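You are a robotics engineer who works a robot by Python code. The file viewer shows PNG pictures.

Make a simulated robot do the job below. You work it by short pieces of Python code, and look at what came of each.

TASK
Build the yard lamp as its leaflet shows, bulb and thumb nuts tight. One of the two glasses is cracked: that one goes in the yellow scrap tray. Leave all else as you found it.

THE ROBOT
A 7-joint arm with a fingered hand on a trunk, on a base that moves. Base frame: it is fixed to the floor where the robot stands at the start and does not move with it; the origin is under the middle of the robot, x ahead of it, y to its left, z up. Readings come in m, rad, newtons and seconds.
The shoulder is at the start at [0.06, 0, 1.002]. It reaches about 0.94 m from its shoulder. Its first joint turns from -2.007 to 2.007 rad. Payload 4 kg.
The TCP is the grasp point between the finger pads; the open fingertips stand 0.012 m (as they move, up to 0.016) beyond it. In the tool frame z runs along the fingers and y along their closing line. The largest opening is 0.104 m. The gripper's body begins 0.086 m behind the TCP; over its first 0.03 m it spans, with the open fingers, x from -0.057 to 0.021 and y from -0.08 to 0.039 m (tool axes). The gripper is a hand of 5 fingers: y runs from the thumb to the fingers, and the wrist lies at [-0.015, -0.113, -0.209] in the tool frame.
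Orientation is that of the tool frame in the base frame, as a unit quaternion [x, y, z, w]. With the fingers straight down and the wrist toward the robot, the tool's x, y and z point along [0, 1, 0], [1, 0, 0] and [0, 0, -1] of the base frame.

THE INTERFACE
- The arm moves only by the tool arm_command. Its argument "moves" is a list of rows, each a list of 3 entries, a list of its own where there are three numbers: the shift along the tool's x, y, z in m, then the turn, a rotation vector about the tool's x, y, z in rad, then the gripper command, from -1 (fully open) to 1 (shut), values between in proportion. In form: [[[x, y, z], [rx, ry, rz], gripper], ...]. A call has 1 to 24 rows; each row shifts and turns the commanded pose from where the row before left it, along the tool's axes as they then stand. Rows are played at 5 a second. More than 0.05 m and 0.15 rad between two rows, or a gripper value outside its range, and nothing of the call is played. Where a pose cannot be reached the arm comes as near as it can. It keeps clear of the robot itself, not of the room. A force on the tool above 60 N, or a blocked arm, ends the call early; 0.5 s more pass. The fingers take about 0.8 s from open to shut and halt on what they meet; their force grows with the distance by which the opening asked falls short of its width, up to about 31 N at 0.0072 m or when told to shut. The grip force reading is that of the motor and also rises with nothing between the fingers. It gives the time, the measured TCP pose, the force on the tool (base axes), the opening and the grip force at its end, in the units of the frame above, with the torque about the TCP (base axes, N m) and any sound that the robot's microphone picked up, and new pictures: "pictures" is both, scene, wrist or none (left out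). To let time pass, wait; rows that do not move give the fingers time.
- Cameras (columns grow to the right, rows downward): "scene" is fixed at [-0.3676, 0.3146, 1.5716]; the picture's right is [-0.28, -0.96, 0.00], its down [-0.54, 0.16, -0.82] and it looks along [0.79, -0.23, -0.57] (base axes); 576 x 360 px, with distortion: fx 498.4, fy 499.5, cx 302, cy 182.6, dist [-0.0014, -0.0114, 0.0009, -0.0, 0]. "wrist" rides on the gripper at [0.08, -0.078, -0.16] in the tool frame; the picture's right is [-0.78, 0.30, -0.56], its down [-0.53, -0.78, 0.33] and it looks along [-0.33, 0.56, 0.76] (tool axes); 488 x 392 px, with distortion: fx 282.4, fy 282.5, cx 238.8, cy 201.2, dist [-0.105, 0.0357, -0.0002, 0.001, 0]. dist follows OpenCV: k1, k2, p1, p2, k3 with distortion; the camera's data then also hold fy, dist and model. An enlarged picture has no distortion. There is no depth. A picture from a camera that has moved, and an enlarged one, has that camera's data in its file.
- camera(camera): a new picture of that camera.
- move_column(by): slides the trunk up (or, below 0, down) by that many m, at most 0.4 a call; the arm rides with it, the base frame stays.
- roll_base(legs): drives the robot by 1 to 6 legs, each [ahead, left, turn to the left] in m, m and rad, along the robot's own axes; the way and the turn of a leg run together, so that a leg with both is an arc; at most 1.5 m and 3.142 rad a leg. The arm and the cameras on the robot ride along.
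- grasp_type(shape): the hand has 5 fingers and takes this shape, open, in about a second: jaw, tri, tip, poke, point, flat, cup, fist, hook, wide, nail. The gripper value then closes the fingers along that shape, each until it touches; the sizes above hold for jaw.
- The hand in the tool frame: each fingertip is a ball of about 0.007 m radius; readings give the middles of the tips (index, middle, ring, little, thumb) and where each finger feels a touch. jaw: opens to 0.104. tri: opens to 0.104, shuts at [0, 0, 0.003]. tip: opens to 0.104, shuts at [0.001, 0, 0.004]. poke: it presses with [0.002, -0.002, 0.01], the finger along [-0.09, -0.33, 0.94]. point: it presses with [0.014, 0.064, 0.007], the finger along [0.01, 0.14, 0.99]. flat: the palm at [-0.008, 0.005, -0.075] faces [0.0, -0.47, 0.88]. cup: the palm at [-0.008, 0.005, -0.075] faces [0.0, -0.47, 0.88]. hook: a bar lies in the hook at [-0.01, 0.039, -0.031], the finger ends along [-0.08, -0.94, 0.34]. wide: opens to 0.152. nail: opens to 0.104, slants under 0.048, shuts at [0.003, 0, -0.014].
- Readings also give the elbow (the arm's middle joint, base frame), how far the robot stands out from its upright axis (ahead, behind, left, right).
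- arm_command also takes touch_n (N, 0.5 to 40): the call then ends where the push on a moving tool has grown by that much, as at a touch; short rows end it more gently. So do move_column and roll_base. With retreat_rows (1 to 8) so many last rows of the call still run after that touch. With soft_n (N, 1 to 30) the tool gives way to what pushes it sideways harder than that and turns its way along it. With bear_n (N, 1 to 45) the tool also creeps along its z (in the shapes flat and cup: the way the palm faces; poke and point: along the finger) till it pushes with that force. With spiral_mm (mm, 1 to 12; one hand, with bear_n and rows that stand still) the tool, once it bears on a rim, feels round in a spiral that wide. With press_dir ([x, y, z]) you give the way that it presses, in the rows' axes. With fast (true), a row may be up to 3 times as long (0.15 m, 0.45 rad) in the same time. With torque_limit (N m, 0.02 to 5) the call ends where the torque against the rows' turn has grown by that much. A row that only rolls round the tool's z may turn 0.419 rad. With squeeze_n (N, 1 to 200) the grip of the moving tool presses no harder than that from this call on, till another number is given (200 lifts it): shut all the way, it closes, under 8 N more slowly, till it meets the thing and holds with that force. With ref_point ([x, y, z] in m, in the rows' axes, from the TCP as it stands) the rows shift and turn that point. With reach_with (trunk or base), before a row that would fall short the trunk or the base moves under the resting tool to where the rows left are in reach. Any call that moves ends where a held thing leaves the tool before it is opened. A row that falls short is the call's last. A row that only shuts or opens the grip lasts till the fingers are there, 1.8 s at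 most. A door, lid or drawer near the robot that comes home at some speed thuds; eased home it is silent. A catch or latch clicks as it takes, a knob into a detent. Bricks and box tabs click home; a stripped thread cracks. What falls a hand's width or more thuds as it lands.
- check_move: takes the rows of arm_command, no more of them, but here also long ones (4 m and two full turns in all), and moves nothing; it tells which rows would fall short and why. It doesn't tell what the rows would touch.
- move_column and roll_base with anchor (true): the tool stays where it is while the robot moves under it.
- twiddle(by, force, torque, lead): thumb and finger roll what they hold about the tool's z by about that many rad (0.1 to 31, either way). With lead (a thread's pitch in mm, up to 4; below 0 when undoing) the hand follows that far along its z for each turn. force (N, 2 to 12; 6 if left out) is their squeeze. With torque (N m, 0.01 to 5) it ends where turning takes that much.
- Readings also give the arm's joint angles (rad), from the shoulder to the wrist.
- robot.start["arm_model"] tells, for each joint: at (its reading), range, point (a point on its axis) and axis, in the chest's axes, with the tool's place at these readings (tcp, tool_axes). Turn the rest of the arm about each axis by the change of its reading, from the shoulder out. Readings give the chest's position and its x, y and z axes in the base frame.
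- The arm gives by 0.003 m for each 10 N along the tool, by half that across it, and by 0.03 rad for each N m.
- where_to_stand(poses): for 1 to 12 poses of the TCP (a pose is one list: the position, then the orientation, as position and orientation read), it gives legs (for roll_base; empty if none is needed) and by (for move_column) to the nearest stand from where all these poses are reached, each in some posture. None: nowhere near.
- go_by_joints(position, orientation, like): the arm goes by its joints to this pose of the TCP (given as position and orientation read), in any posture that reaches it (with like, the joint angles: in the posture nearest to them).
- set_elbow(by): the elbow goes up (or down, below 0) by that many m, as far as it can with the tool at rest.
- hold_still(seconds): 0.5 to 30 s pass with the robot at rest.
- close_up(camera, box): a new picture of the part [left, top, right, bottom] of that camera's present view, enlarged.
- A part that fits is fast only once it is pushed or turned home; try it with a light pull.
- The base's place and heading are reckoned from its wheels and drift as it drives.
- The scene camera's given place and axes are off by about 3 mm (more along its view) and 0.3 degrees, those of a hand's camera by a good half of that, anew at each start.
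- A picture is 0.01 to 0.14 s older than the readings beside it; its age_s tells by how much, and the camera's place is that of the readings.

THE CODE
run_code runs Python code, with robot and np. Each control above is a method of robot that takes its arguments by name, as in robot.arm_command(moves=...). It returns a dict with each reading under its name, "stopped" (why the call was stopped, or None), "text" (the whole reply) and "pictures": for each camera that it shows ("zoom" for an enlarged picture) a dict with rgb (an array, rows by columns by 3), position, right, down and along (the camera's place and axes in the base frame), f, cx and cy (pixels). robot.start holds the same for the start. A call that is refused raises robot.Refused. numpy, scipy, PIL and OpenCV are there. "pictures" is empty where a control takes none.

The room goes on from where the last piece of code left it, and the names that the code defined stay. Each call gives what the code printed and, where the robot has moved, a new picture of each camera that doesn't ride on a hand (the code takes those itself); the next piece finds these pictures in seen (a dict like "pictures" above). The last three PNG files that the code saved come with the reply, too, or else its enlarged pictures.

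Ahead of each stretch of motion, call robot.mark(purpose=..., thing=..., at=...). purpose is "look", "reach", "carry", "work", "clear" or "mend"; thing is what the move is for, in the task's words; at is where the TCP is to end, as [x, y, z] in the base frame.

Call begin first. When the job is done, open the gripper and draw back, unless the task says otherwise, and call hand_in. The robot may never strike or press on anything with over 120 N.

Request:
begin()

```text
The code runs in /workdir/runs/start0.
t: 0.0
position: [0.4858, -0.3263, 0.9335]
orientation: [0.708, 0.707, -0.001, 0.0]
wrist_force: [-0.9, 0.4, -0.2]
moment: [0.02, -0.03, -0.02]
finger_gap: 0.1036
gripper_force: 0.1
shape: jaw
fingertips: [[0.0059, 0.058, 0.0033], [-0.0109, 0.0589, 0.0041], [-0.0276, 0.0584, 0.0009], [-0.0439, 0.0568, -0.0182], [0.0, -0.0588, 0.0018]]
joint angles: [0.904, 0.464, 0.098, 1.621, 0.67, 0.707, -1.269]
elbow: [0.1565, -0.1252, 1.3117]
trunk travel left (down, up): [-0.582, 0.408]
robot x, y, heading: [0.0008, -0.0006, 0.0]
stands out: [0.562, 0.276, 0.276, 0.396]
chest position: [0.0001, -0.0019, 1.0013]
chest axes: [[1.0, 0.0, -0.001], [0.0, 1.0, 0.0005], [0.001, -0.0005, 1.0]]
at 0 s; pictures: scene
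```

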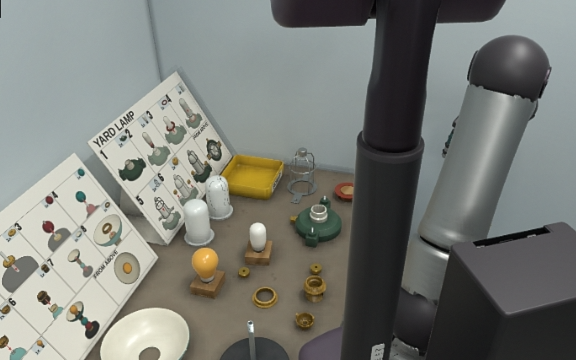

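```python
print(robot.start.keys())
print({k:v for k,v in robot.start.items() if k not in ('pictures','text')})
from PIL import Image
def save(p,name,scale=1):
    im=Image.fromarray(np.asarray(p['rgb']).astype(np.uint8))
    if scale!=1: im=im.resize((int(im.width*scale),int(im.height*scale)),Image.LANCZOS)
    im.save(name)
r=robot.close_up(camera='scene',box=[80,60,240,250]); z1=r['pictures']['zoom']; print(z1['rgb'].shape, {k:v for k,v in z1.items() if k!='rgb'}); save(z1,'a.png',2)
r=robot.close_up(camera='scene',box=[170,130,370,260]); z2=r['pictures']['zoom']; save(z2,'b.png',2)
r=robot.camera(camera='wrist'); w0=r['pictures']['wrist']; save(w0,'c.png',2)
```

```text
dict_keys(['stopped', 'text', 't', 'position', 'orientation', 'wrist_force', 'moment', 'finger_gap', 'gripper_force', 'shape', 'fingertips', 'joint angles', 'elbow', 'trunk travel left (down, up)', 'robot x, y, heading', 'stands out', 'chest position', 'chest axes', 'pictures', 'arm_model'])
{'stopped': None, 't': 0.0, 'position': [0.4858, -0.3263, 0.9335], 'orientation': [0.708, 0.707, -0.001, 0.0], 'wrist_force': [-0.9, 0.4, -0.2], 'moment': [0.02, -0.03, -0.02], 'finger_gap': 0.1036, 'gripper_force': 0.1, 'shape': 'jaw', 'fingertips': [[0.0059, 0.058, 0.0033], [-0.0109, 0.0589, 0.0041], [-0.0276, 0.0584, 0.0009], [-0.0439, 0.0568, -0.0182], [0.0, -0.0588, 0.0018]], 'joint angles': [0.904, 0.464, 0.098, 1.621, 0.67, 0.707, -1.269], 'elbow': [0.1565, -0.1252, 1.3117], 'trunk travel left (down, up)': [-0.582, 0.408], 'robot x, y, heading': [0.0008, -0.0006, 0.0], 'stands out': [0.562, 0.276, 0.276, 0.396], 'chest position': [0.0001, -0.0019, 1.0013], 'chest axes': [[1.0, 0.0, -0.001], [0.0, 1.0, 0.0005], [0.001, -0.0005, 1.0]], 'arm_model': {'at': [0.90356, 0.46373, 0.09687, 1.62193, 0.67003, 0.70756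, -1.26851], 'range': [[-1.95477, 1.95477], [-0.31416, 2.70526], [-2.56563, 2.56563], [0.03491, 2.6529], [-2.86234, 2.86234], [-2.00713, 2.00713], [-3.00197, 3.00197]], 'point': [[0.0591, 0.0004, -0.0998], [0.059, 0.0005, 0.0002], [0.0879, -0.0364, 0.0941], [0.1555, -0.1224, 0.3134], [0.2241, -0.1919, 0.2585], [0.3699, -0.3396, 0.142], [0.4121, -0.3396, 0.0862]], 'axis': [[0.001, -0.0005, -1.0], [0.7855, 0.6189, 0.0005], [0.2759, -0.351, 0.8948], [0.7282, 0.684, 0.0437], [0.6125, -0.6207, -0.4895], [0.7618, 0.2981, 0.5752], [0.6026, -0.0003, -0.798]], 'slides': [False, False, False, False, False, False, False], 'tcp': [0.4836, -0.3247, -0.0671], 'tool_axes': [[-0.0001, 1.0, -0.0005], [1.0, 0.0001, 0.001], [0.001, -0.0005, -1.0]]}}
(358, 576, 3) {'position': array([-0.3676,  0.3146,  1.5716]), 'right': array([-0.278 , -0.9606,  0.    ]), 'down': array([-0.5444,  0.1576, -0.8239]), 'along': array([ 0.7914, -0.229 , -0.5668]), 'f': 941.0, 'cx': 556.3, 'cy': 231.4, 'age_s': 0.118}
at 0 s; pictures: a.png, b.png, c.png
```

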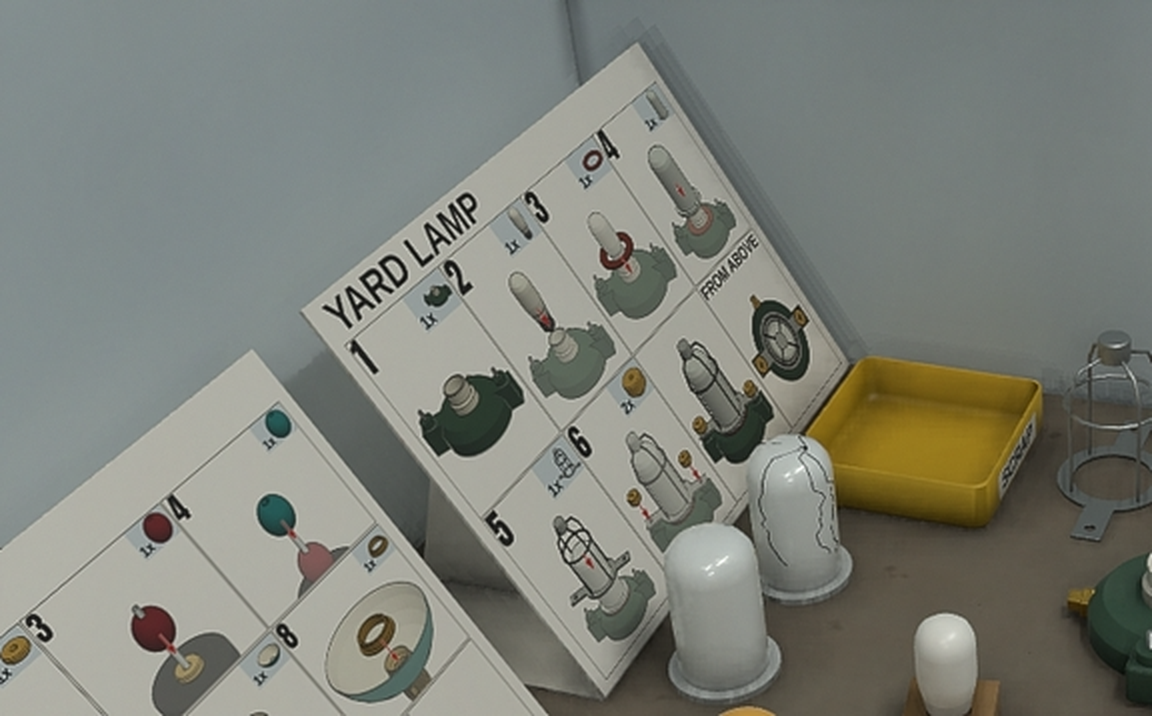

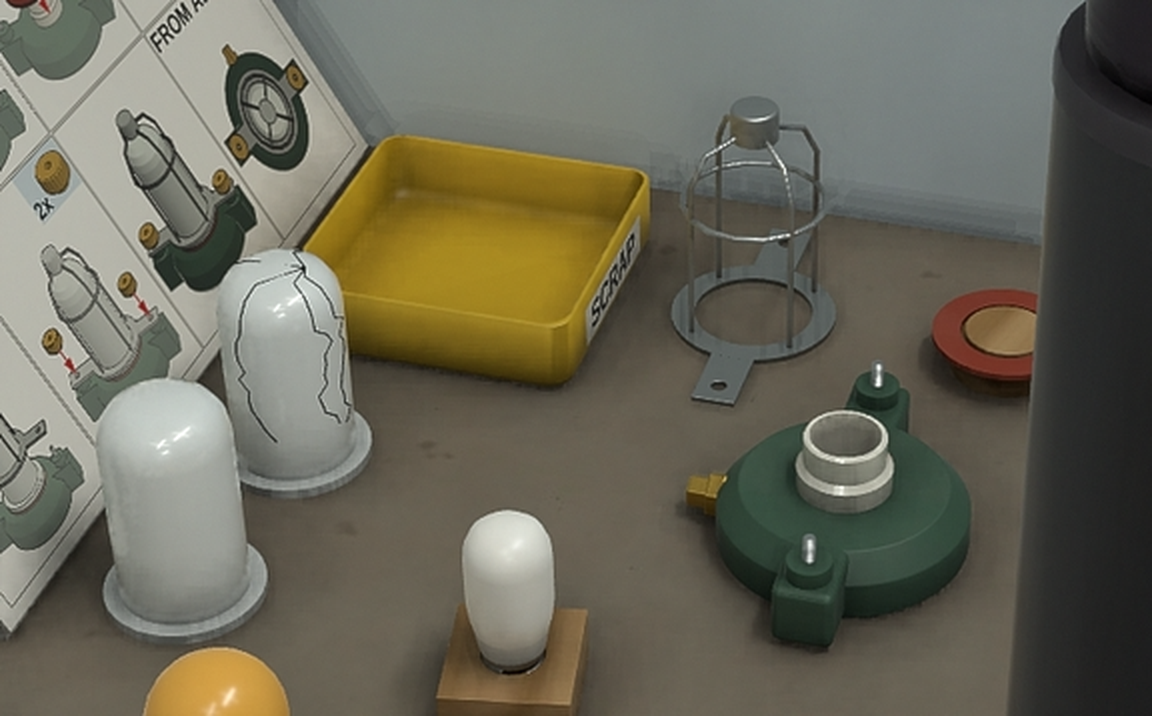

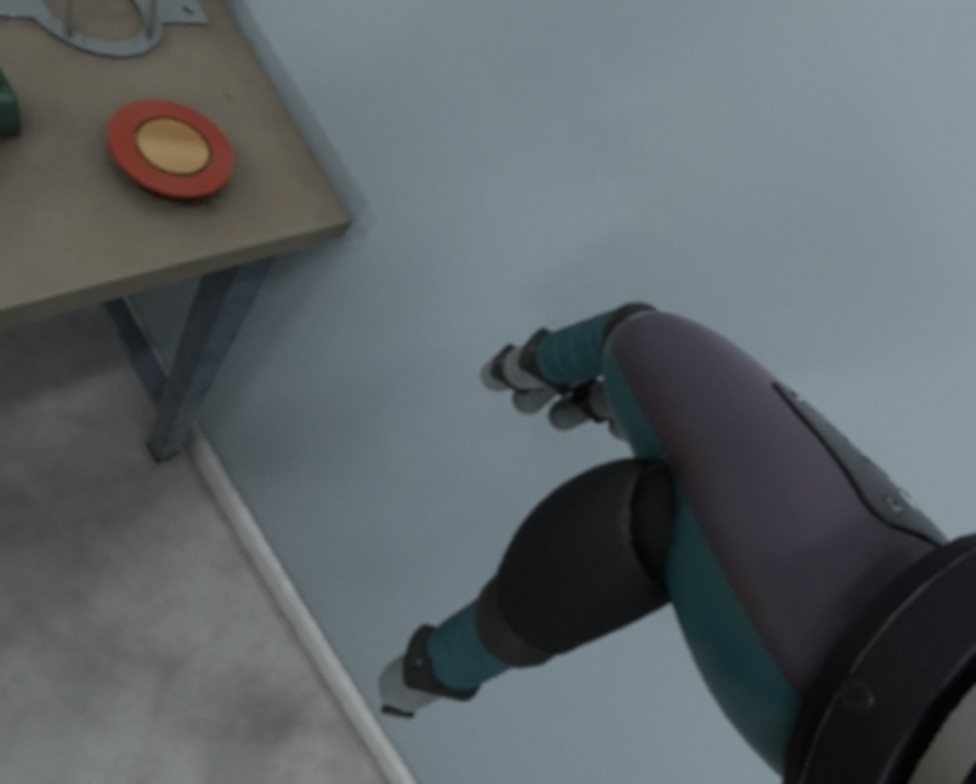

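```python
r=robot.close_up(camera='scene',box=[95,105,191,165]); save(r['pictures']['zoom'],'a.png',2)
r=robot.close_up(camera='scene',box=[135,80,231,140]); save(r['pictures']['zoom'],'b.png',2)
r=robot.close_up(camera='scene',box=[125,135,240,240]); save(r['pictures']['zoom'],'c.png',2)
```

```text
at 0 s; pictures: a.png, b.png, c.png
```

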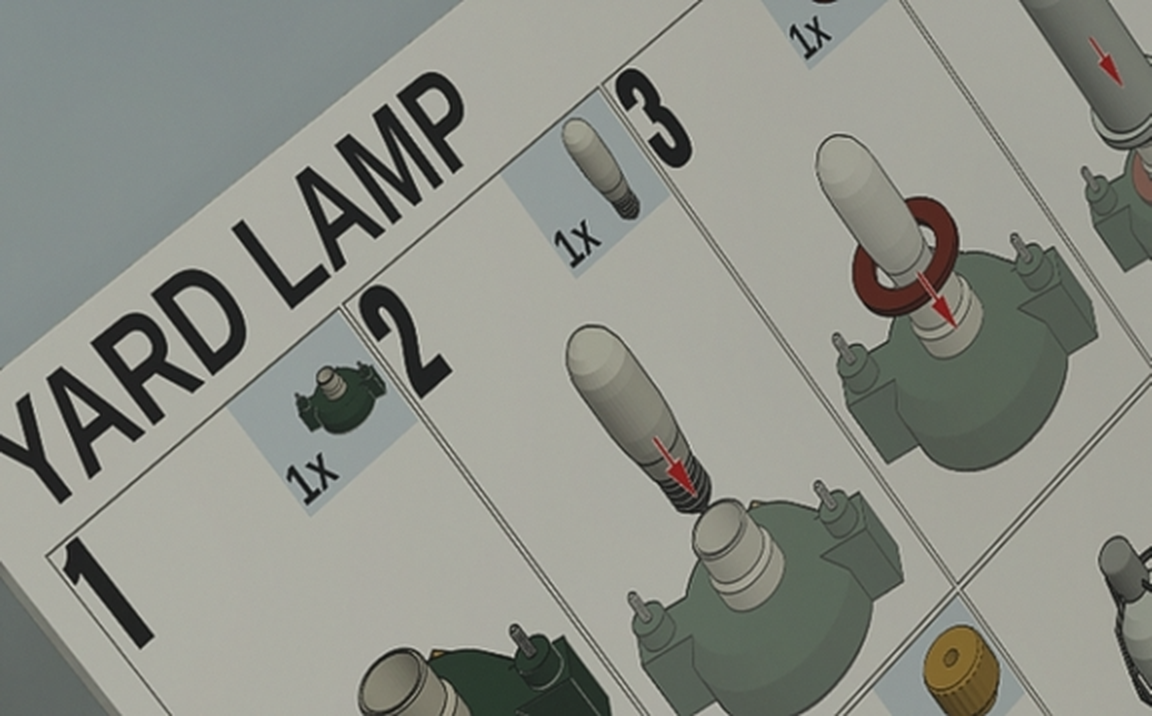

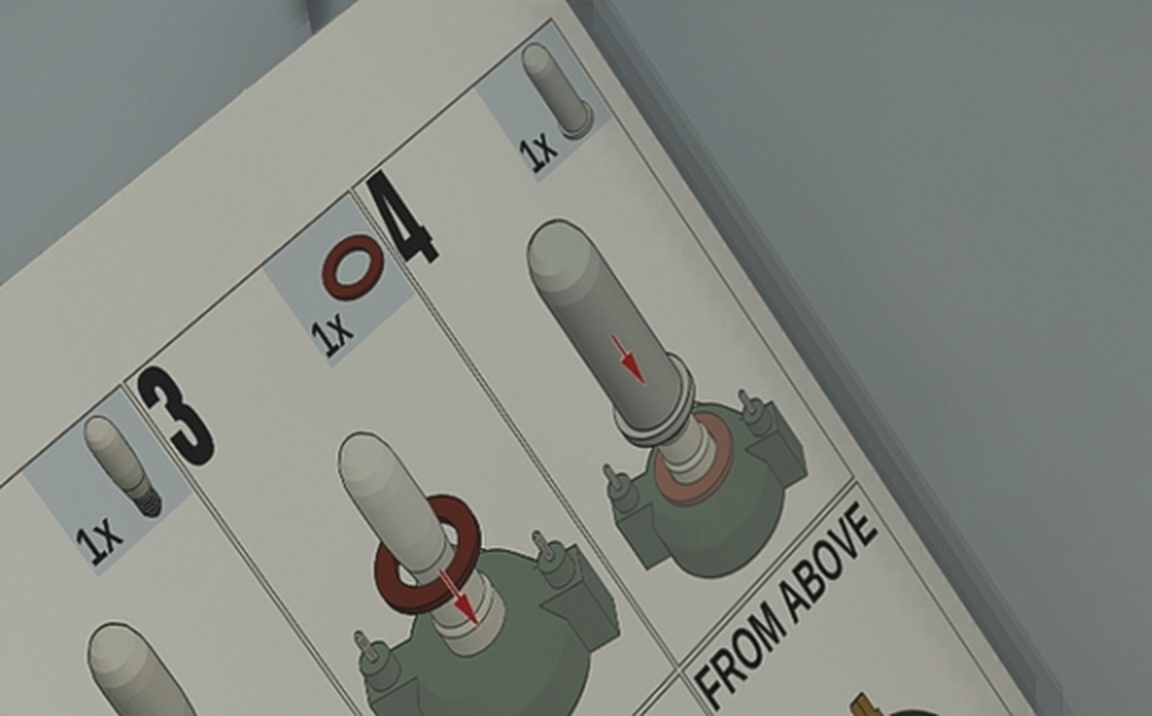

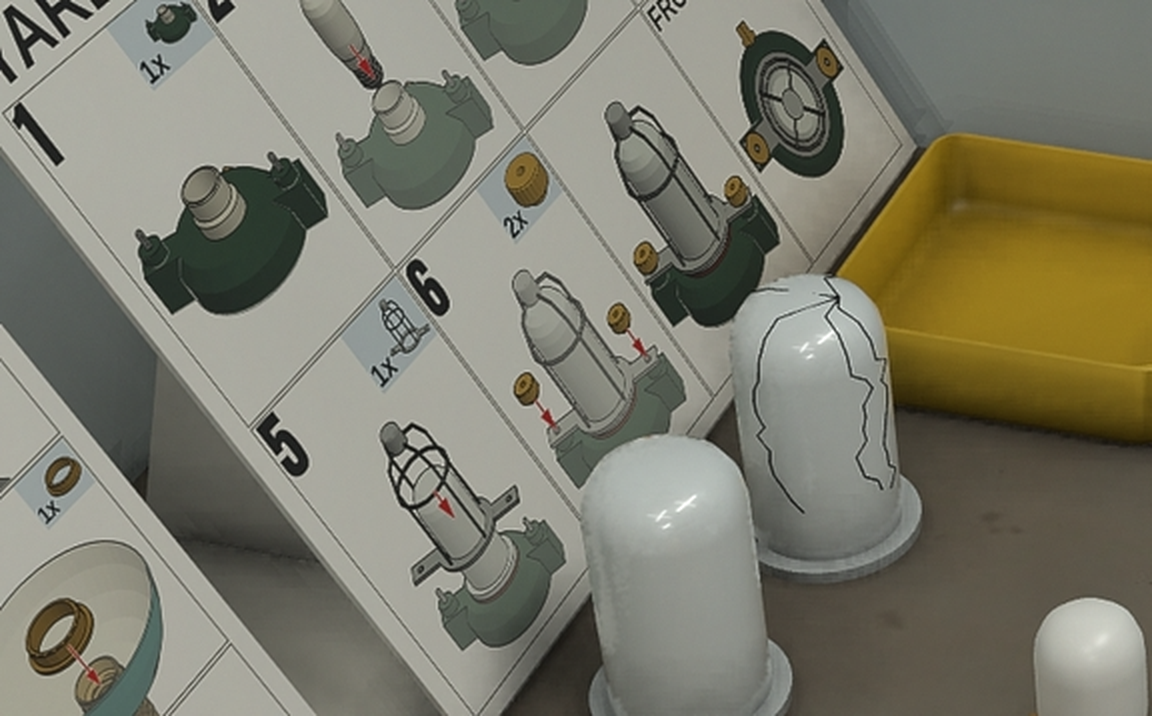

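```python
r=robot.close_up(camera='scene',box=[180,230,350,340]); z3=r['pictures']['zoom']; save(z3,'a.png',2)
r=robot.close_up(camera='scene',box=[0,150,200,360]); save(r['pictures']['zoom'],'b.png',2)
r=robot.close_up(camera='scene',box=[80,270,330,360]); save(r['pictures']['zoom'],'c.png',2)
```

```text
at 0 s; pictures: a.png, b.png, c.png
```

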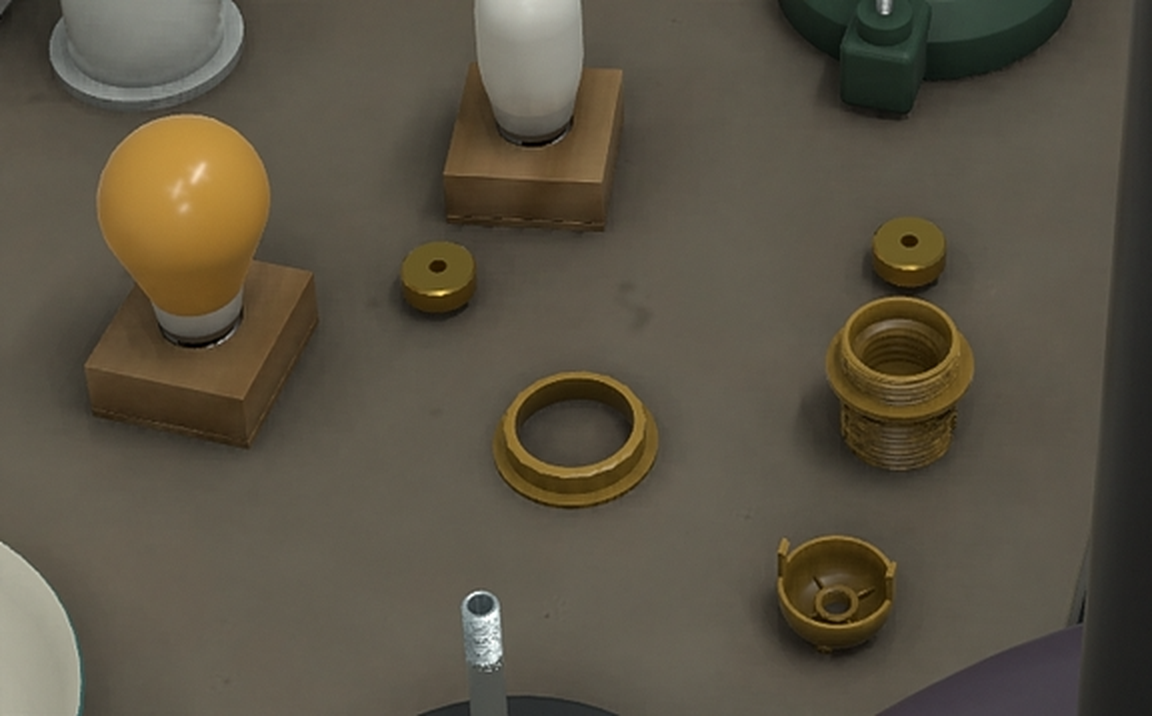

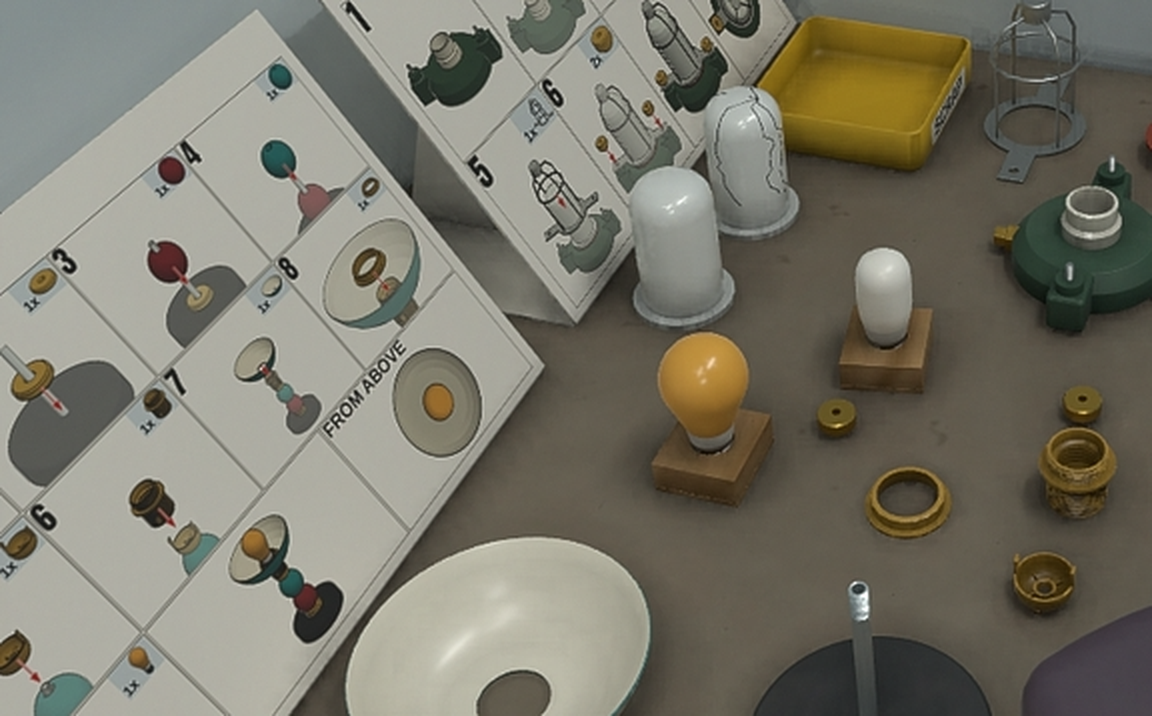

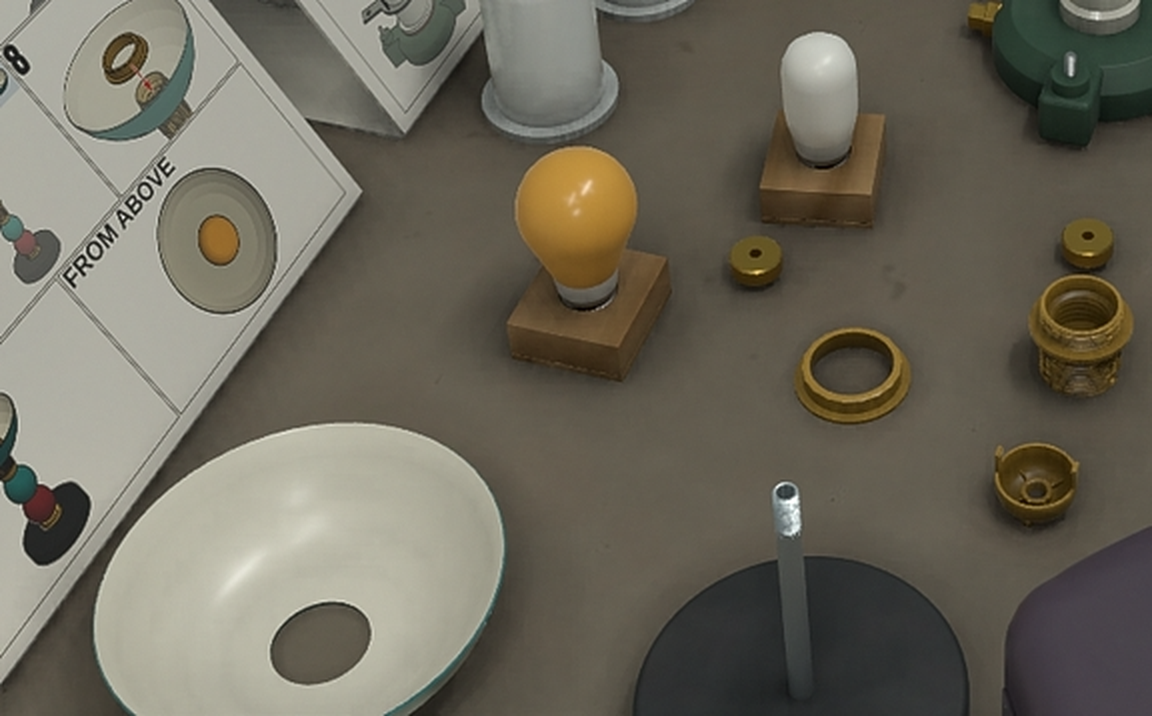

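```python
import cv2
from scipy.spatial.transform import Rotation as Rot
from scipy.optimize import least_squares
np.set_printoptions(precision=4,suppress=True)
def ray(p,u,v):
    if 'dist' in p and p['dist'] is not None:
        K=np.array([[p['f'],0,p['cx']],[0,p.get('fy',p['f']),p['cy']],[0,0,1.]])
        x,y=cv2.undistortPoints(np.array([[[u,v]]],float),K,np.array(p['dist'],float))[0,0]
    else:
        x=(u-p['cx'])/p['f']; y=(v-p['cy'])/p['f']
    d=x*np.array(p['right'])+y*np.array(p['down'])+np.array(p['along'])
    return np.array(p['position'],float), d/np.linalg.norm(d)
def proj(p,X):
    X=np.atleast_2d(X)-np.array(p['position'])
    c=np.stack([X@np.array(p['right']),X@np.array(p['down']),X@np.array(p['along'])],1)
    if 'dist' in p and p['dist'] is not None:
        K=np.array([[p['f'],0,p['cx']],[0,p.get('fy',p['f']),p['cy']],[0,0,1.]])
        return cv2.projectPoints(c,np.zeros(3),np.zeros(3),K,np.array(p['dist'],float))[0][:,0]
    return np.stack([p['f']*c[:,0]/c[:,2]+p['cx'],p['f']*c[:,1]/c[:,2]+p['cy']],1)
def onz(p,u,v,z):
    o,d=ray(p,u,v); return o+d*(z-o[2])/d[2]
def tri(*obs):
    A=np.zeros((3,3));b=np.zeros(3); rs=[]
    for p,u,v in obs:
        o,d=ray(p,u,v); M=np.eye(3)-np.outer(d,d); A+=M;b+=M@o; rs.append((o,M))
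    X=np.linalg.solve(A,b); return X,[round(float(np.linalg.norm(M@(X-o))),4) for o,M in rs]
def zoom(cam,box,name=None,s=2):
    p=robot.close_up(camera=cam,box=box)['pictures']['zoom']
    if name: save(p,name,s)
    return p
print({k:v for k,v in w0.items() if k!='rgb'})
zw=zoom('wrist',[0,0,150,120],'a.png'); print(zw['rgb'].shape,{k:v for k,v in zw.items() if k!='rgb'})
zc=zoom('scene',[270,143,366,203],'b.png')
zb=zoom('scene',[270,190,366,250],'c.png')
```

```text
{'position': array([ 0.408 , -0.2455,  1.0922]), 'right': array([ 0.2973, -0.7755,  0.5571]), 'down': array([-0.7767, -0.5357, -0.3313]), 'along': array([ 0.5553, -0.3342, -0.7615]), 'f': 282.4, 'cx': 238.8, 'cy': 201.2, 'fy': 282.5, 'dist': array([-0.105 ,  0.0357, -0.0002,  0.001 ,  0.    ]), 'model': 'radial', 'age_s': 0.12}
(392, 488, 3) {'position': array([ 0.408 , -0.2455,  1.0922]), 'right': array([ 0.2973, -0.7755,  0.5571]), 'down': array([-0.7767, -0.5357, -0.3313]), 'along': array([ 0.5553, -0.3342, -0.7615]), 'f': 815.3, 'cx': 749.4, 'cy': 630.1, 'age_s': 0.12}
at 0 s; pictures: a.png, b.png, c.png
```

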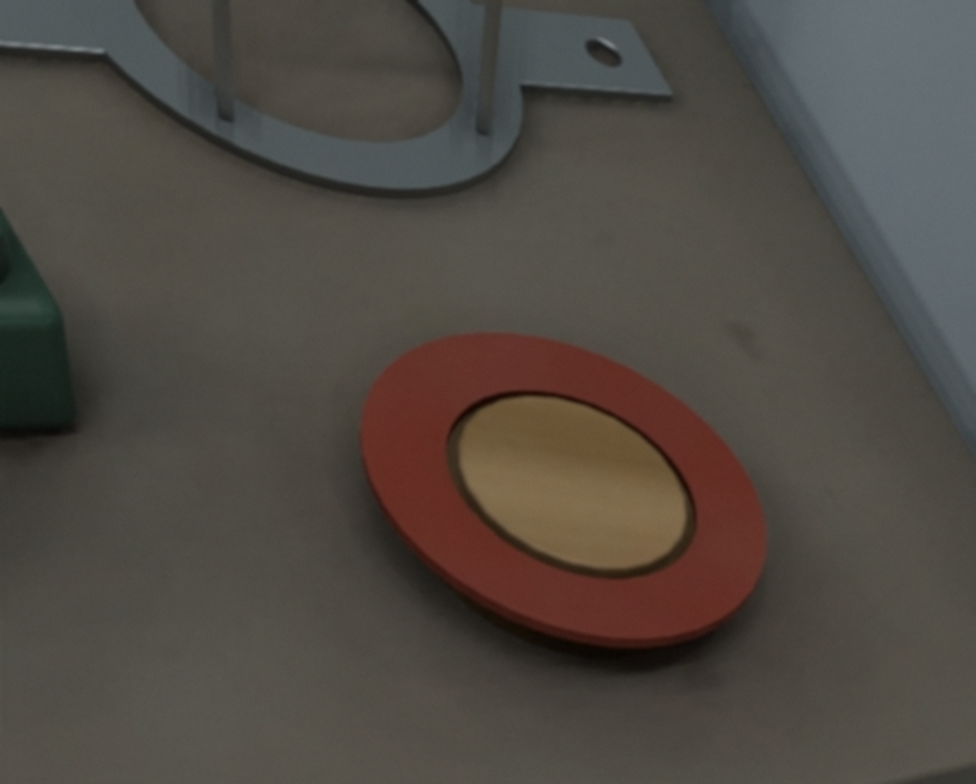

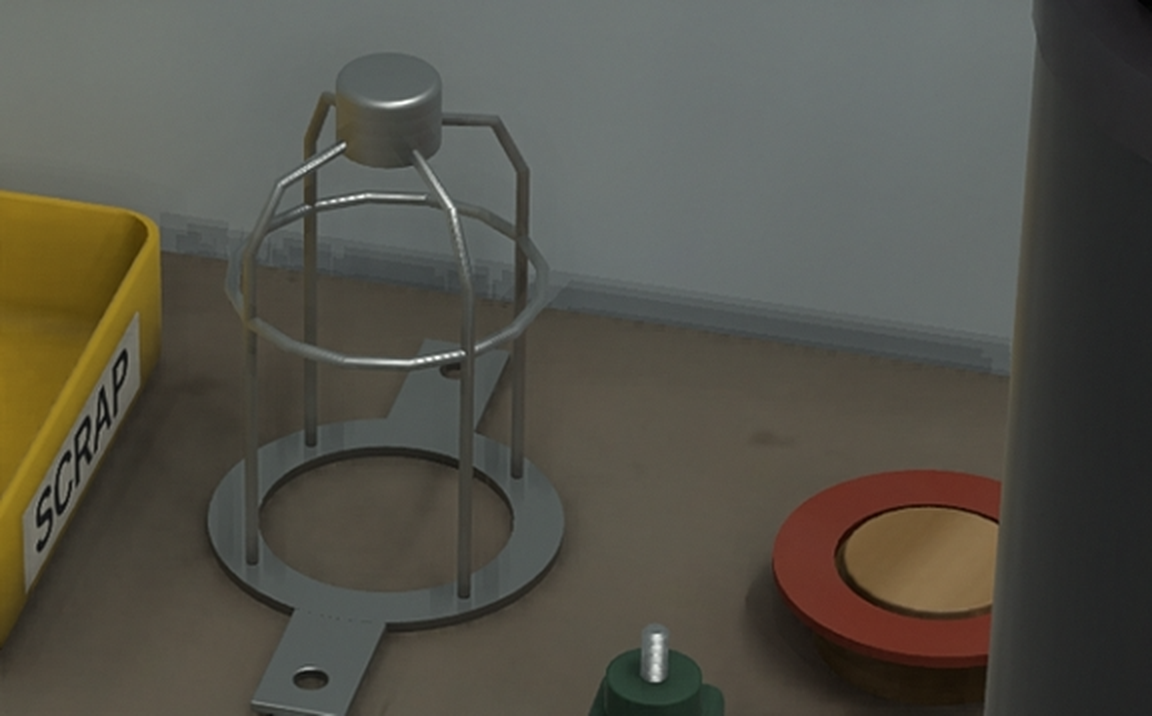

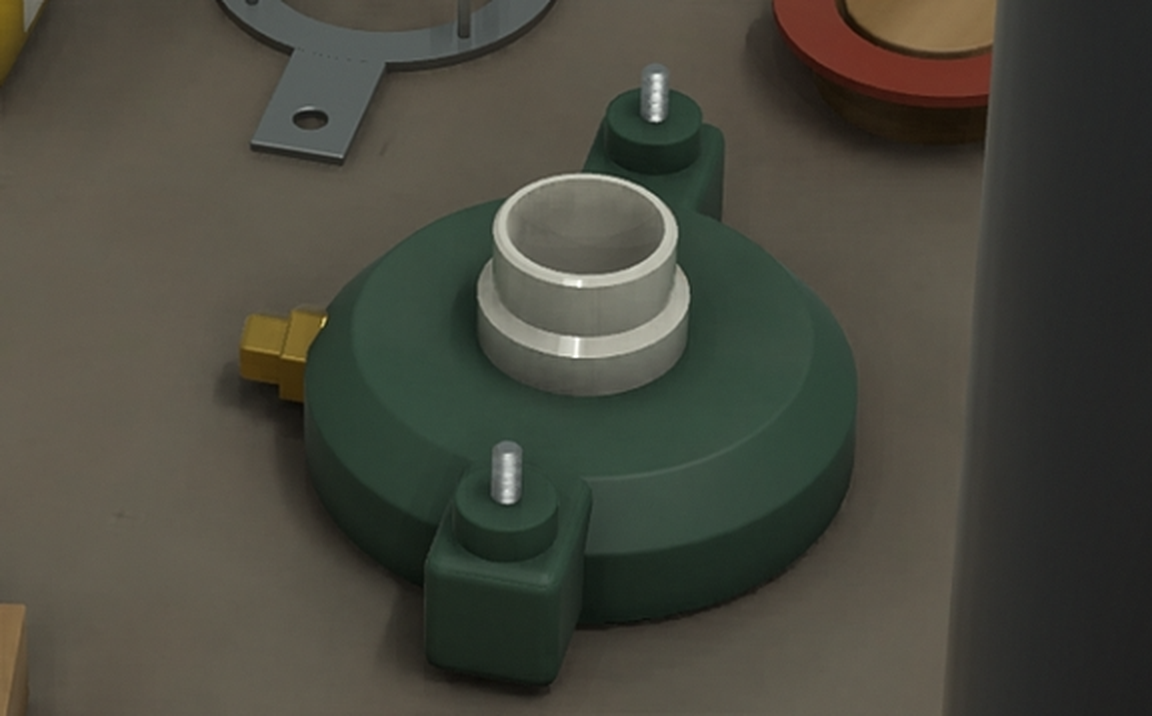

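```python
def h(U,V,s=2): return ((U+.5)/s-.5,(V+.5)/s-.5)
def T(*obs): return tri(*[(p,)+h(u,v) for p,u,v in obs])
def Z(p,u,v,z): return onz(p,*h(u,v),z)
print('wire foot near-right',T((zw,226,117),(zc,464,596)))
print('wire foot far-right',T((zw,484,131),(zc,516,476)))
print('tab corner',T((zw,671,95),(zc,512,350)))
print('tab corner2',T((zw,630,20),(zc,424,340)))
print('junction',T((zw,105,50),(zc,386,624)))
print('peg centre',T((zw,573,482),(zc,934,560)))
print('spot',T((zw,743,338),(zc,768,438)))
```

```text
wire foot near-right (array([ 0.7132, -0.0184,  0.7563]), [0.0022, 0.0022])
wire foot far-right (array([ 0.7588, -0.045 ,  0.7554]), [0.0019, 0.0019])
tab corner (array([ 0.8107, -0.0599,  0.7559]), [0.0021, 0.0021])
tab corner2 (array([ 0.8238, -0.0408,  0.7547]), [0.0016, 0.0016])
junction (array([0.7079, 0.0022, 0.7563]), [0.0021, 0.0021])
peg centre (array([ 0.6721, -0.1191,  0.7749]), [0.0023, 0.0023])
spot (array([ 0.7608, -0.1102,  0.7525]), [0.0023, 0.0023])
at 0 s; pictures: none, as the robot has not moved
```

```python
zn=zoom('scene',[230,218,326,278+2],'a.png')
zg=zoom('scene',[155,170,275,250],'b.png')
zt=zoom('scene',[205,145,301,205],'c.png')
```

```text
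at 0 s; pictures: a.png, b.png, c.png
```

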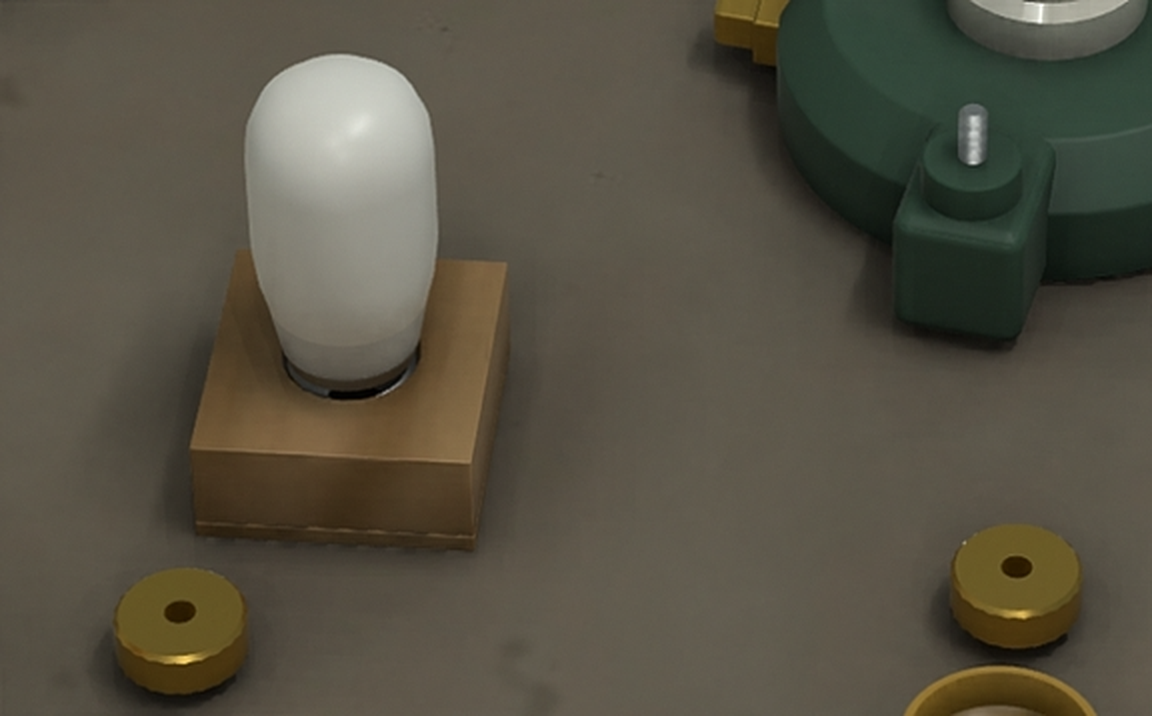

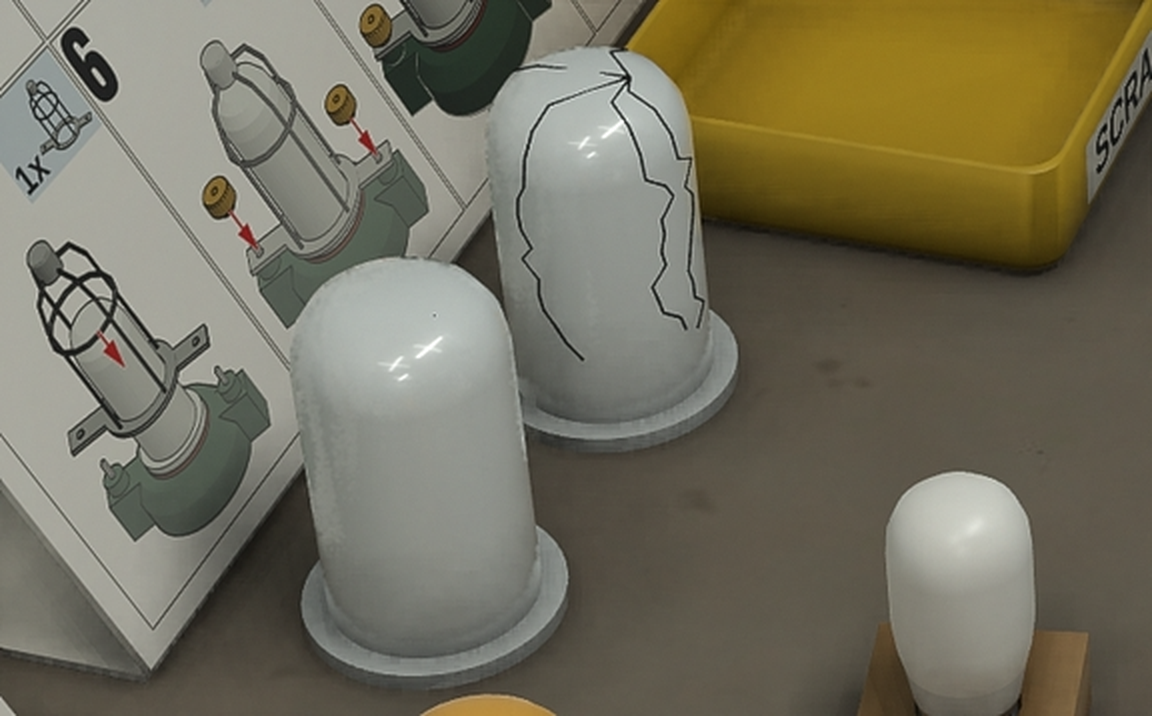

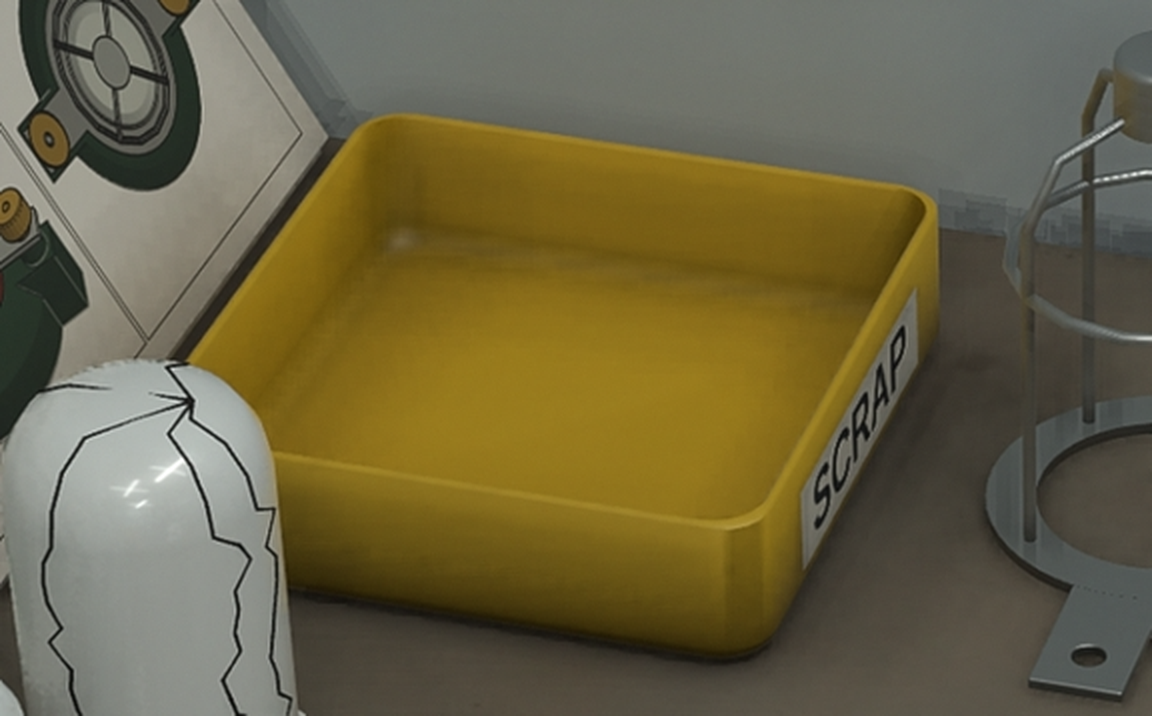

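```python
TZ=0.752
def fitcirc(p,pts,z,s=2):
    P=np.array([onz(p,*h(u,v,s),z)[:2] for u,v in pts])
    A=np.c_[2*P,np.ones(len(P))]; b=(P**2).sum(1); c=np.linalg.lstsq(A,b,rcond=None)[0]
    r=np.sqrt(c[2]+c[0]**2+c[1]**2); return c[:2],round(r,4),round(float(np.std(np.linalg.norm(P-c[:2],axis=1))),4)
def height(p,u,v,xy,s=2):
    o,d=ray(p,*h(u,v,s)); t=(np.array(xy)-o[:2])@d[:2]/(d[:2]@d[:2]); X=o+t*d; return round(X[2],4), round(float(np.linalg.norm(X[:2]-xy)),4)
print('good glass rim',fitcirc(zg,[(301,605),(330,652),(420,676),(500,660),(555,615),(568,575),(545,530),(318,565)],TZ+.005))
print('cracked rim',fitcirc(zg,[(530,428),(600,440),(680,422),(725,390),(738,355),(712,312)],TZ+.005))
print('base bottom',fitcirc(zb,[(310,470),(350,540),(420,587),(600,625),(700,610),(800,555),(850,480)],TZ))
print('cage ring',fitcirc(zc,[(208,520),(240,580),(290,607),(400,622),(500,600),(564,520),(530,462),(360,420),(260,450)],TZ+.003))
print('cage ring in',fitcirc(zc,[(260,520),(300,575),(385,593),(470,572),(513,520),(470,467),(385,447),(300,467)],TZ+.003))
print('cage holes',Z(zc,310,678,TZ+.003),Z(zc,455,369,TZ+.003))
print('gasket',fitcirc(zc,[(773,560),(800,612),(900,652),(980,654),(930,470),(830,492)],0.775),fitcirc(zw,[(362,440),(400,360),(490,332),(650,380),(766,530),(720,618),(630,640),(480,590),(400,520)],.775))
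print('gasket in',fitcirc(zw,[(447,450),(470,405),(530,391),(630,420),(696,515),(670,562),(615,577),(520,548)],.775))
print('block',[Z(zn,*q,TZ) for q in [(196,535),(475,548)]])
print('nuts',Z(zn,180,611,TZ+.016),Z(zn,1016,567,TZ+.016))
print('nut r',fitcirc(zn,[(116,615),(180,568),(246,612),(182,660)],TZ+.016))
print('tray',[Z(zt,*q,TZ) for q in [(750,660),(290,590),(938,335)]])
print('wall',[Z(zc,*q,TZ) for q in [(170,250),(1000,375)]])
print('leaflet',[Z(zg,*q,TZ) for q in [(148,680),(480,240)]], Z(zt,335,140,TZ))
print('table corner',Z(w0,350,218,TZ),Z(w0,0,312,TZ))
print('orange',Z(z3,250,446,TZ),Z(z3,92,415,TZ),'ring',Z(z3,575,440,TZ),'holder',Z(z3,897,425,TZ),'cap',Z(z3,836,615,TZ))
```

```text
good glass rim (array([0.617 , 0.2966]), np.float64(0.0365), 0.0004)
cracked rim (array([0.7056, 0.2342]), np.float64(0.0366), 0.0002)
base bottom (array([ 0.5718, -0.0008]), np.float64(0.0583), 0.0002)
cage ring (array([ 0.754 , -0.0103]), np.float64(0.0424), 0.0002)
cage ring in (array([ 0.754 , -0.0101]), np.float64(0.0302), 0.0003)
cage holes [0.6975 0.0243 0.755 ] [ 0.8115 -0.0447  0.755 ]
gasket (array([ 0.6748, -0.1187]), np.float64(0.0369), 0.0005) (array([ 0.6694, -0.1215]), np.float64(0.0373), 0.0003)
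gasket in (array([ 0.6697, -0.1211]), np.float64(0.023), 0.0002)
block [array([0.4903, 0.205 , 0.752 ]), array([0.471 , 0.1517, 0.752 ])]
nuts [0.4536 0.2141 0.768 ] [0.4198 0.0537 0.768 ]
nut r (array([0.4528, 0.2141]), np.float64(0.0127), 0.0)
tray [array([0.7212, 0.0987, 0.752 ]), array([0.778 , 0.1961, 0.752 ]), array([0.8409, 0.0233, 0.752 ])]
wall [array([0.889 , 0.0083, 0.752 ]), array([ 0.7756, -0.1753,  0.752 ])]
leaflet [array([0.6066, 0.3765, 0.752 ]), array([0.7861, 0.2644, 0.752 ])] [0.9748 0.1522 0.752 ]
table corner [ 0.7331 -0.2355  0.752 ] [ 0.5259 -0.1159  0.752 ]
orange [0.4045 0.2877 0.752 ] [0.433  0.3368 0.752 ] ring [0.377  0.1834 0.752 ] holder [0.3536 0.0785 0.752 ] cap [0.2831 0.1205 0.752 ]
at 0 s; pictures: none, as the robot has not moved
```

```python
Bc=np.array([0.5718,-0.0008])
print('socket top centre',height(zb,585,229,Bc))
zs=height(zb,585,229,Bc)[0]
print('socket outer',fitcirc(zb,[(492,232),(520,192),(585,173),(650,190),(678,232),(650,272),(580,288),(520,272)],zs))
print('socket inner',fitcirc(zb,[(507,227),(585,179),(664,227),(585,274)],zs))
print('base top centre',height(zb,582,336,Bc))
zbt=height(zb,582,336,Bc)[0]
print('base top',fitcirc(zb,[(353,330),(380,410),(440,455),(610,477),(720,455),(790,400),(812,335)],zbt))
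print('collar',fitcirc(zb,[(479,335),(520,380),(583,395),(650,378),(688,335)],zbt))
for z in np.arange(0.79,0.82,0.004):
    a=Z(zb,507,497,z);b=Z(zb,654,117,z); print(round(z,3),a,b,(a+b)/2,np.linalg.norm(a-b),np.degrees(np.arctan2(*(b-a)[[1,0]])))
print('block top h',height(zn,472,461,[0.471,0.1517]),height(zn,192,447,[0.4903,0.205]))
zk=height(zn,472,461,[0.471,0.1517])[0]
cs=np.array([Z(zn,*q,zk) for q in [(192,447),(472,461),(507,263),(236,251)]]); print(cs,cs.mean(0))
bc=cs.mean(0)[:2]
for v in [54,130,150,230,330,350]: print(v,height(zn,341,v,bc))
print('bulb width',np.linalg.norm(Z(zn,245,160,.83)-Z(zn,435,160,.83)))
print('glass',[height(zg,402,v,[.617,.2966]) for v in (257,345)], np.linalg.norm(Z(zg,292,365,.83)-Z(zg,513,345,.83)))
print('cage top',height(zc,388,79,[.754,-.0102]),height(zc,389,137,[.754,-.0102]),height(zc,387,278,[.754,-.0102]), np.linalg.norm(Z(zc,335,85,.88)-Z(zc,442,85,.88)))
```

```text
socket top centre (np.float64(0.81), 0.0)
socket outer (array([ 0.5714, -0.0007]), np.float64(0.0195), 0.0003)
socket inner (array([ 0.5728, -0.0012]), np.float64(0.0163), 0.0001)
base top centre (np.float64(0.7815), 0.0001)
base top (array([ 0.5728, -0.0004]), np.float64(0.0488), 0.0008)
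collar (array([ 0.5745, -0.0017]), np.float64(0.0222), 0.0003)
0.79 [0.5164 0.0331 0.79  ] [ 0.6307 -0.0359  0.79  ] [ 0.5735 -0.0014  0.79  ] 0.13353718309362997 -31.110811001391255
0.794 [0.5118 0.0345 0.794 ] [ 0.6256 -0.0341  0.794 ] [0.5687 0.0002 0.794 ] 0.13285377888127756 -31.110811001391284
0.798 [0.5073 0.0359 0.798 ] [ 0.6205 -0.0323  0.798 ] [0.5639 0.0018 0.798 ] 0.13217037466892534 -31.110811001391255
0.802 [0.5028 0.0374 0.802 ] [ 0.6154 -0.0306  0.802 ] [0.5591 0.0034 0.802 ] 0.13148697045657318 -31.110811001391276
0.806 [0.4983 0.0388 0.806 ] [ 0.6102 -0.0288  0.806 ] [0.5543 0.005  0.806 ] 0.13080356624422093 -31.110811001391262
0.81 [0.4937 0.0403 0.81  ] [ 0.6051 -0.027   0.81  ] [0.5494 0.0066 0.81  ] 0.13012016203186863 -31.110811001391287
0.814 [0.4892 0.0417 0.814 ] [ 0.6    -0.0252  0.814 ] [0.5446 0.0083 0.814 ] 0.12943675781951652 -31.110811001391237
0.818 [0.4847 0.0431 0.818 ] [ 0.5949 -0.0234  0.818 ] [0.5398 0.0099 0.818 ] 0.12875335360716425 -31.110811001391255
block top h (np.float64(0.7757), 0.0003) (np.float64(0.776), 0.0007)
[[0.4905 0.2043 0.7757]
 [0.471  0.1514 0.7757]
 [0.5271 0.131  0.7757]
 [0.5465 0.1843 0.7757]] [0.5088 0.1677 0.7757]
54 (np.float64(0.854), 0.0017)
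130 (np.float64(0.8347), 0.0007)
150 (np.float64(0.8296), 0.0005)
230 (np.float64(0.8088), 0.0006)
330 (np.float64(0.7823), 0.0019)
350 (np.float64(0.7769), 0.0022)
bulb width 0.0376327474039909
glass [(np.float64(0.8708), 0.0042), (np.float64(0.8422), 0.0008)] 0.059038366589320095
cage top (np.float64(0.877), 0.0005) (np.float64(0.8616), 0.0007) (np.float64(0.8233), 0.0003) 0.02416983239904539
at 0 s; pictures: none, as the robot has not moved
```

```python
from scipy.spatial.transform import Slerp
from scipy.interpolate import CubicSpline, PchipInterpolator
def RY(psi,tilt_y=0,tilt_x=0):
    a=np.radians(psi); y=np.array([np.cos(a),np.sin(a),0]); z=np.array([0,0,-1.]); x=np.cross(y,z)
    return Rot.from_matrix(np.c_[x,y,z])*Rot.from_rotvec([0,np.radians(tilt_y),0])*Rot.from_rotvec([np.radians(tilt_x),0,0])
S={'last':robot.start,'p':np.array(robot.start['position']),'R':Rot.from_quat(robot.start['orientation']),'g':-1.0}
LOG=[]
def G(gap): return float(np.clip(1-2*gap/0.104,-1,1))
def show(r):
    R=Rot.from_quat(r['orientation']).as_matrix()
    print('t',r['t'],'stop',r['stopped'],'pos',r['position'],'psi %.1f'%np.degrees(np.arctan2(R[1,1],R[0,1])),'z',R[:,2].round(3),'F',r['wrist_force'],'M',r['moment'],'gap',r['finger_gap'],'gf',r['gripper_force'])
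def sync(r):
    S['last']=r; S['p']=np.array(r['position']); S['R']=Rot.from_quat(r['orientation'])
def rows_from(poses,p0=None,R0=None):
    p=S['p'] if p0 is None else p0; R=S['R'] if R0 is None else R0; rows=[]
    for q,Q,g in poses:
        rows.append([[float(x) for x in R.inv().apply(np.array(q)-p)],[float(x) for x in (R.inv()*Q).as_rotvec()],float(g)]); p=np.array(q);R=Q
    return rows
def path(wps,step=0.04,astep=0.12,ease=True,rad=0.04,n=None):
    # wps: list of (p,R,g); corners are rounded, speed eased at both ends
    P=[S['p']]+[np.array(w[0],float) for w in wps]; Rs=[S['R']]+[w[1] for w in wps]; Gs=[S['g']]+[w[2] for w in wps]
    L=[max(np.linalg.norm(P[i+1]-P[i])/step,(Rs[i].inv()*Rs[i+1]).magnitude()/astep,1e-3) for i in range(len(wps))]
    s=np.r_[0,np.cumsum(L)]; sl=Slerp(s,Rot.concatenate(Rs)); P=np.array(P)
    lin=lambda t: np.array([np.interp(t,s,P[:,k]) for k in range(3)])
    def pos(t):
        for i in range(1,len(s)-1):
            w=min(rad/step,L[i-1]/2,L[i]/2)
            if abs(t-s[i])<w:
                u=(t-s[i]+w)/(2*w); return (1-u)**2*lin(s[i]-w)+2*u*(1-u)*P[i]+u*u*lin(s[i]+w)
        return lin(t)
    N=n or int(np.ceil(s[-1]+(2 if ease else 0)))
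    v=np.ones(N)
    if ease and N>=4: v[0]=v[-1]=0.35; v[1]=v[-2]=0.75
    ts=np.minimum(np.cumsum(v)/v.sum()*s[-1],s[-1])
    return [(pos(t),sl(t),np.interp(t,s,Gs)) for t in ts]
def play(poses,pictures='wrist',**kw):
    r=None
    for i in range(0,len(poses),24):
        ch=poses[i:i+24]; k=dict(kw)
        if pictures and i+24>=len(poses): k['pictures']=pictures
        r=robot.arm_command(moves=rows_from(ch),**k); LOG.append(r); S['last']=r
        S['g']=ch[-1][2]
        if r['stopped'] or 'bear_n' in kw or 'soft_n' in kw:
            sync(r)
            if r['stopped']: break
        else: S['p']=np.array(ch[-1][0]);S['R']=ch[-1][1]
    show(r); print('   cmd-meas',(S['p']-np.array(r['position'])).round(4), (S['R']*Rot.from_quat(r['orientation']).inv()).as_rotvec().round(3))
    return r
def go(wps,pictures='wrist',step=0.04,astep=0.12,ease=True,rad=0.04,n=None,**kw):
    return play(path(wps,step,astep,ease,rad,n),pictures,**kw)
def chk(wps):
    r=robot.check_move(moves=rows_from([(w[0],w[1],-1) for w in wps])); print(r['text'])
print([Z(zt,*q,0.787) for q in [(745,525),(940,190),(375,110)]],height(zt,745,525,[0.7212,0.0987]))
chk([([0.52,0.0,0.96],RY(20)),([0.7056,0.2342,0.93],RY(45)),([0.7056,0.2342,0.82],RY(45)),([0.7056,0.2342,0.88],RY(45)),([0.81,0.125,0.88],RY(25)),([0.81,0.125,0.825],RY(25))])
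chk([([0.52,0.0,0.96],RY(0)),([0.515,0.033,0.93],RY(-60)),([0.515,0.033,0.93],RY(-121)),([0.515,0.033,0.81],RY(-121))])
chk([([0.52,0.0,0.96],RY(0)),([0.629,-0.035,0.93],RY(59)),([0.629,-0.035,0.81],RY(59))])
```

```text
[array([0.7254, 0.0975, 0.787 ]), array([0.8524, 0.0191, 0.787 ]), array([0.9291, 0.1469, 0.787 ])] (np.float64(0.7901), 0.0004)
every row is in reach
fingertips at the last pose, as now bent (base frame): [[0.858, 0.157, 0.824], [0.866, 0.142, 0.823], [0.873, 0.126, 0.827], [0.878, 0.112, 0.846], [0.755, 0.102, 0.824]]
every row is in reach
fingertips at the last pose, as now bent (base frame): [[0.489, -0.018, 0.808], [0.474, -0.011, 0.807], [0.459, -0.002, 0.811], [0.447, 0.008, 0.83], [0.544, 0.085, 0.809]]
every row is in reach
fingertips at the last pose, as now bent (base frame): [[0.652, 0.019, 0.808], [0.667, 0.012, 0.807], [0.682, 0.003, 0.811], [0.694, -0.007, 0.83], [0.597, -0.084, 0.809]]
at 0 s; pictures: scene
```

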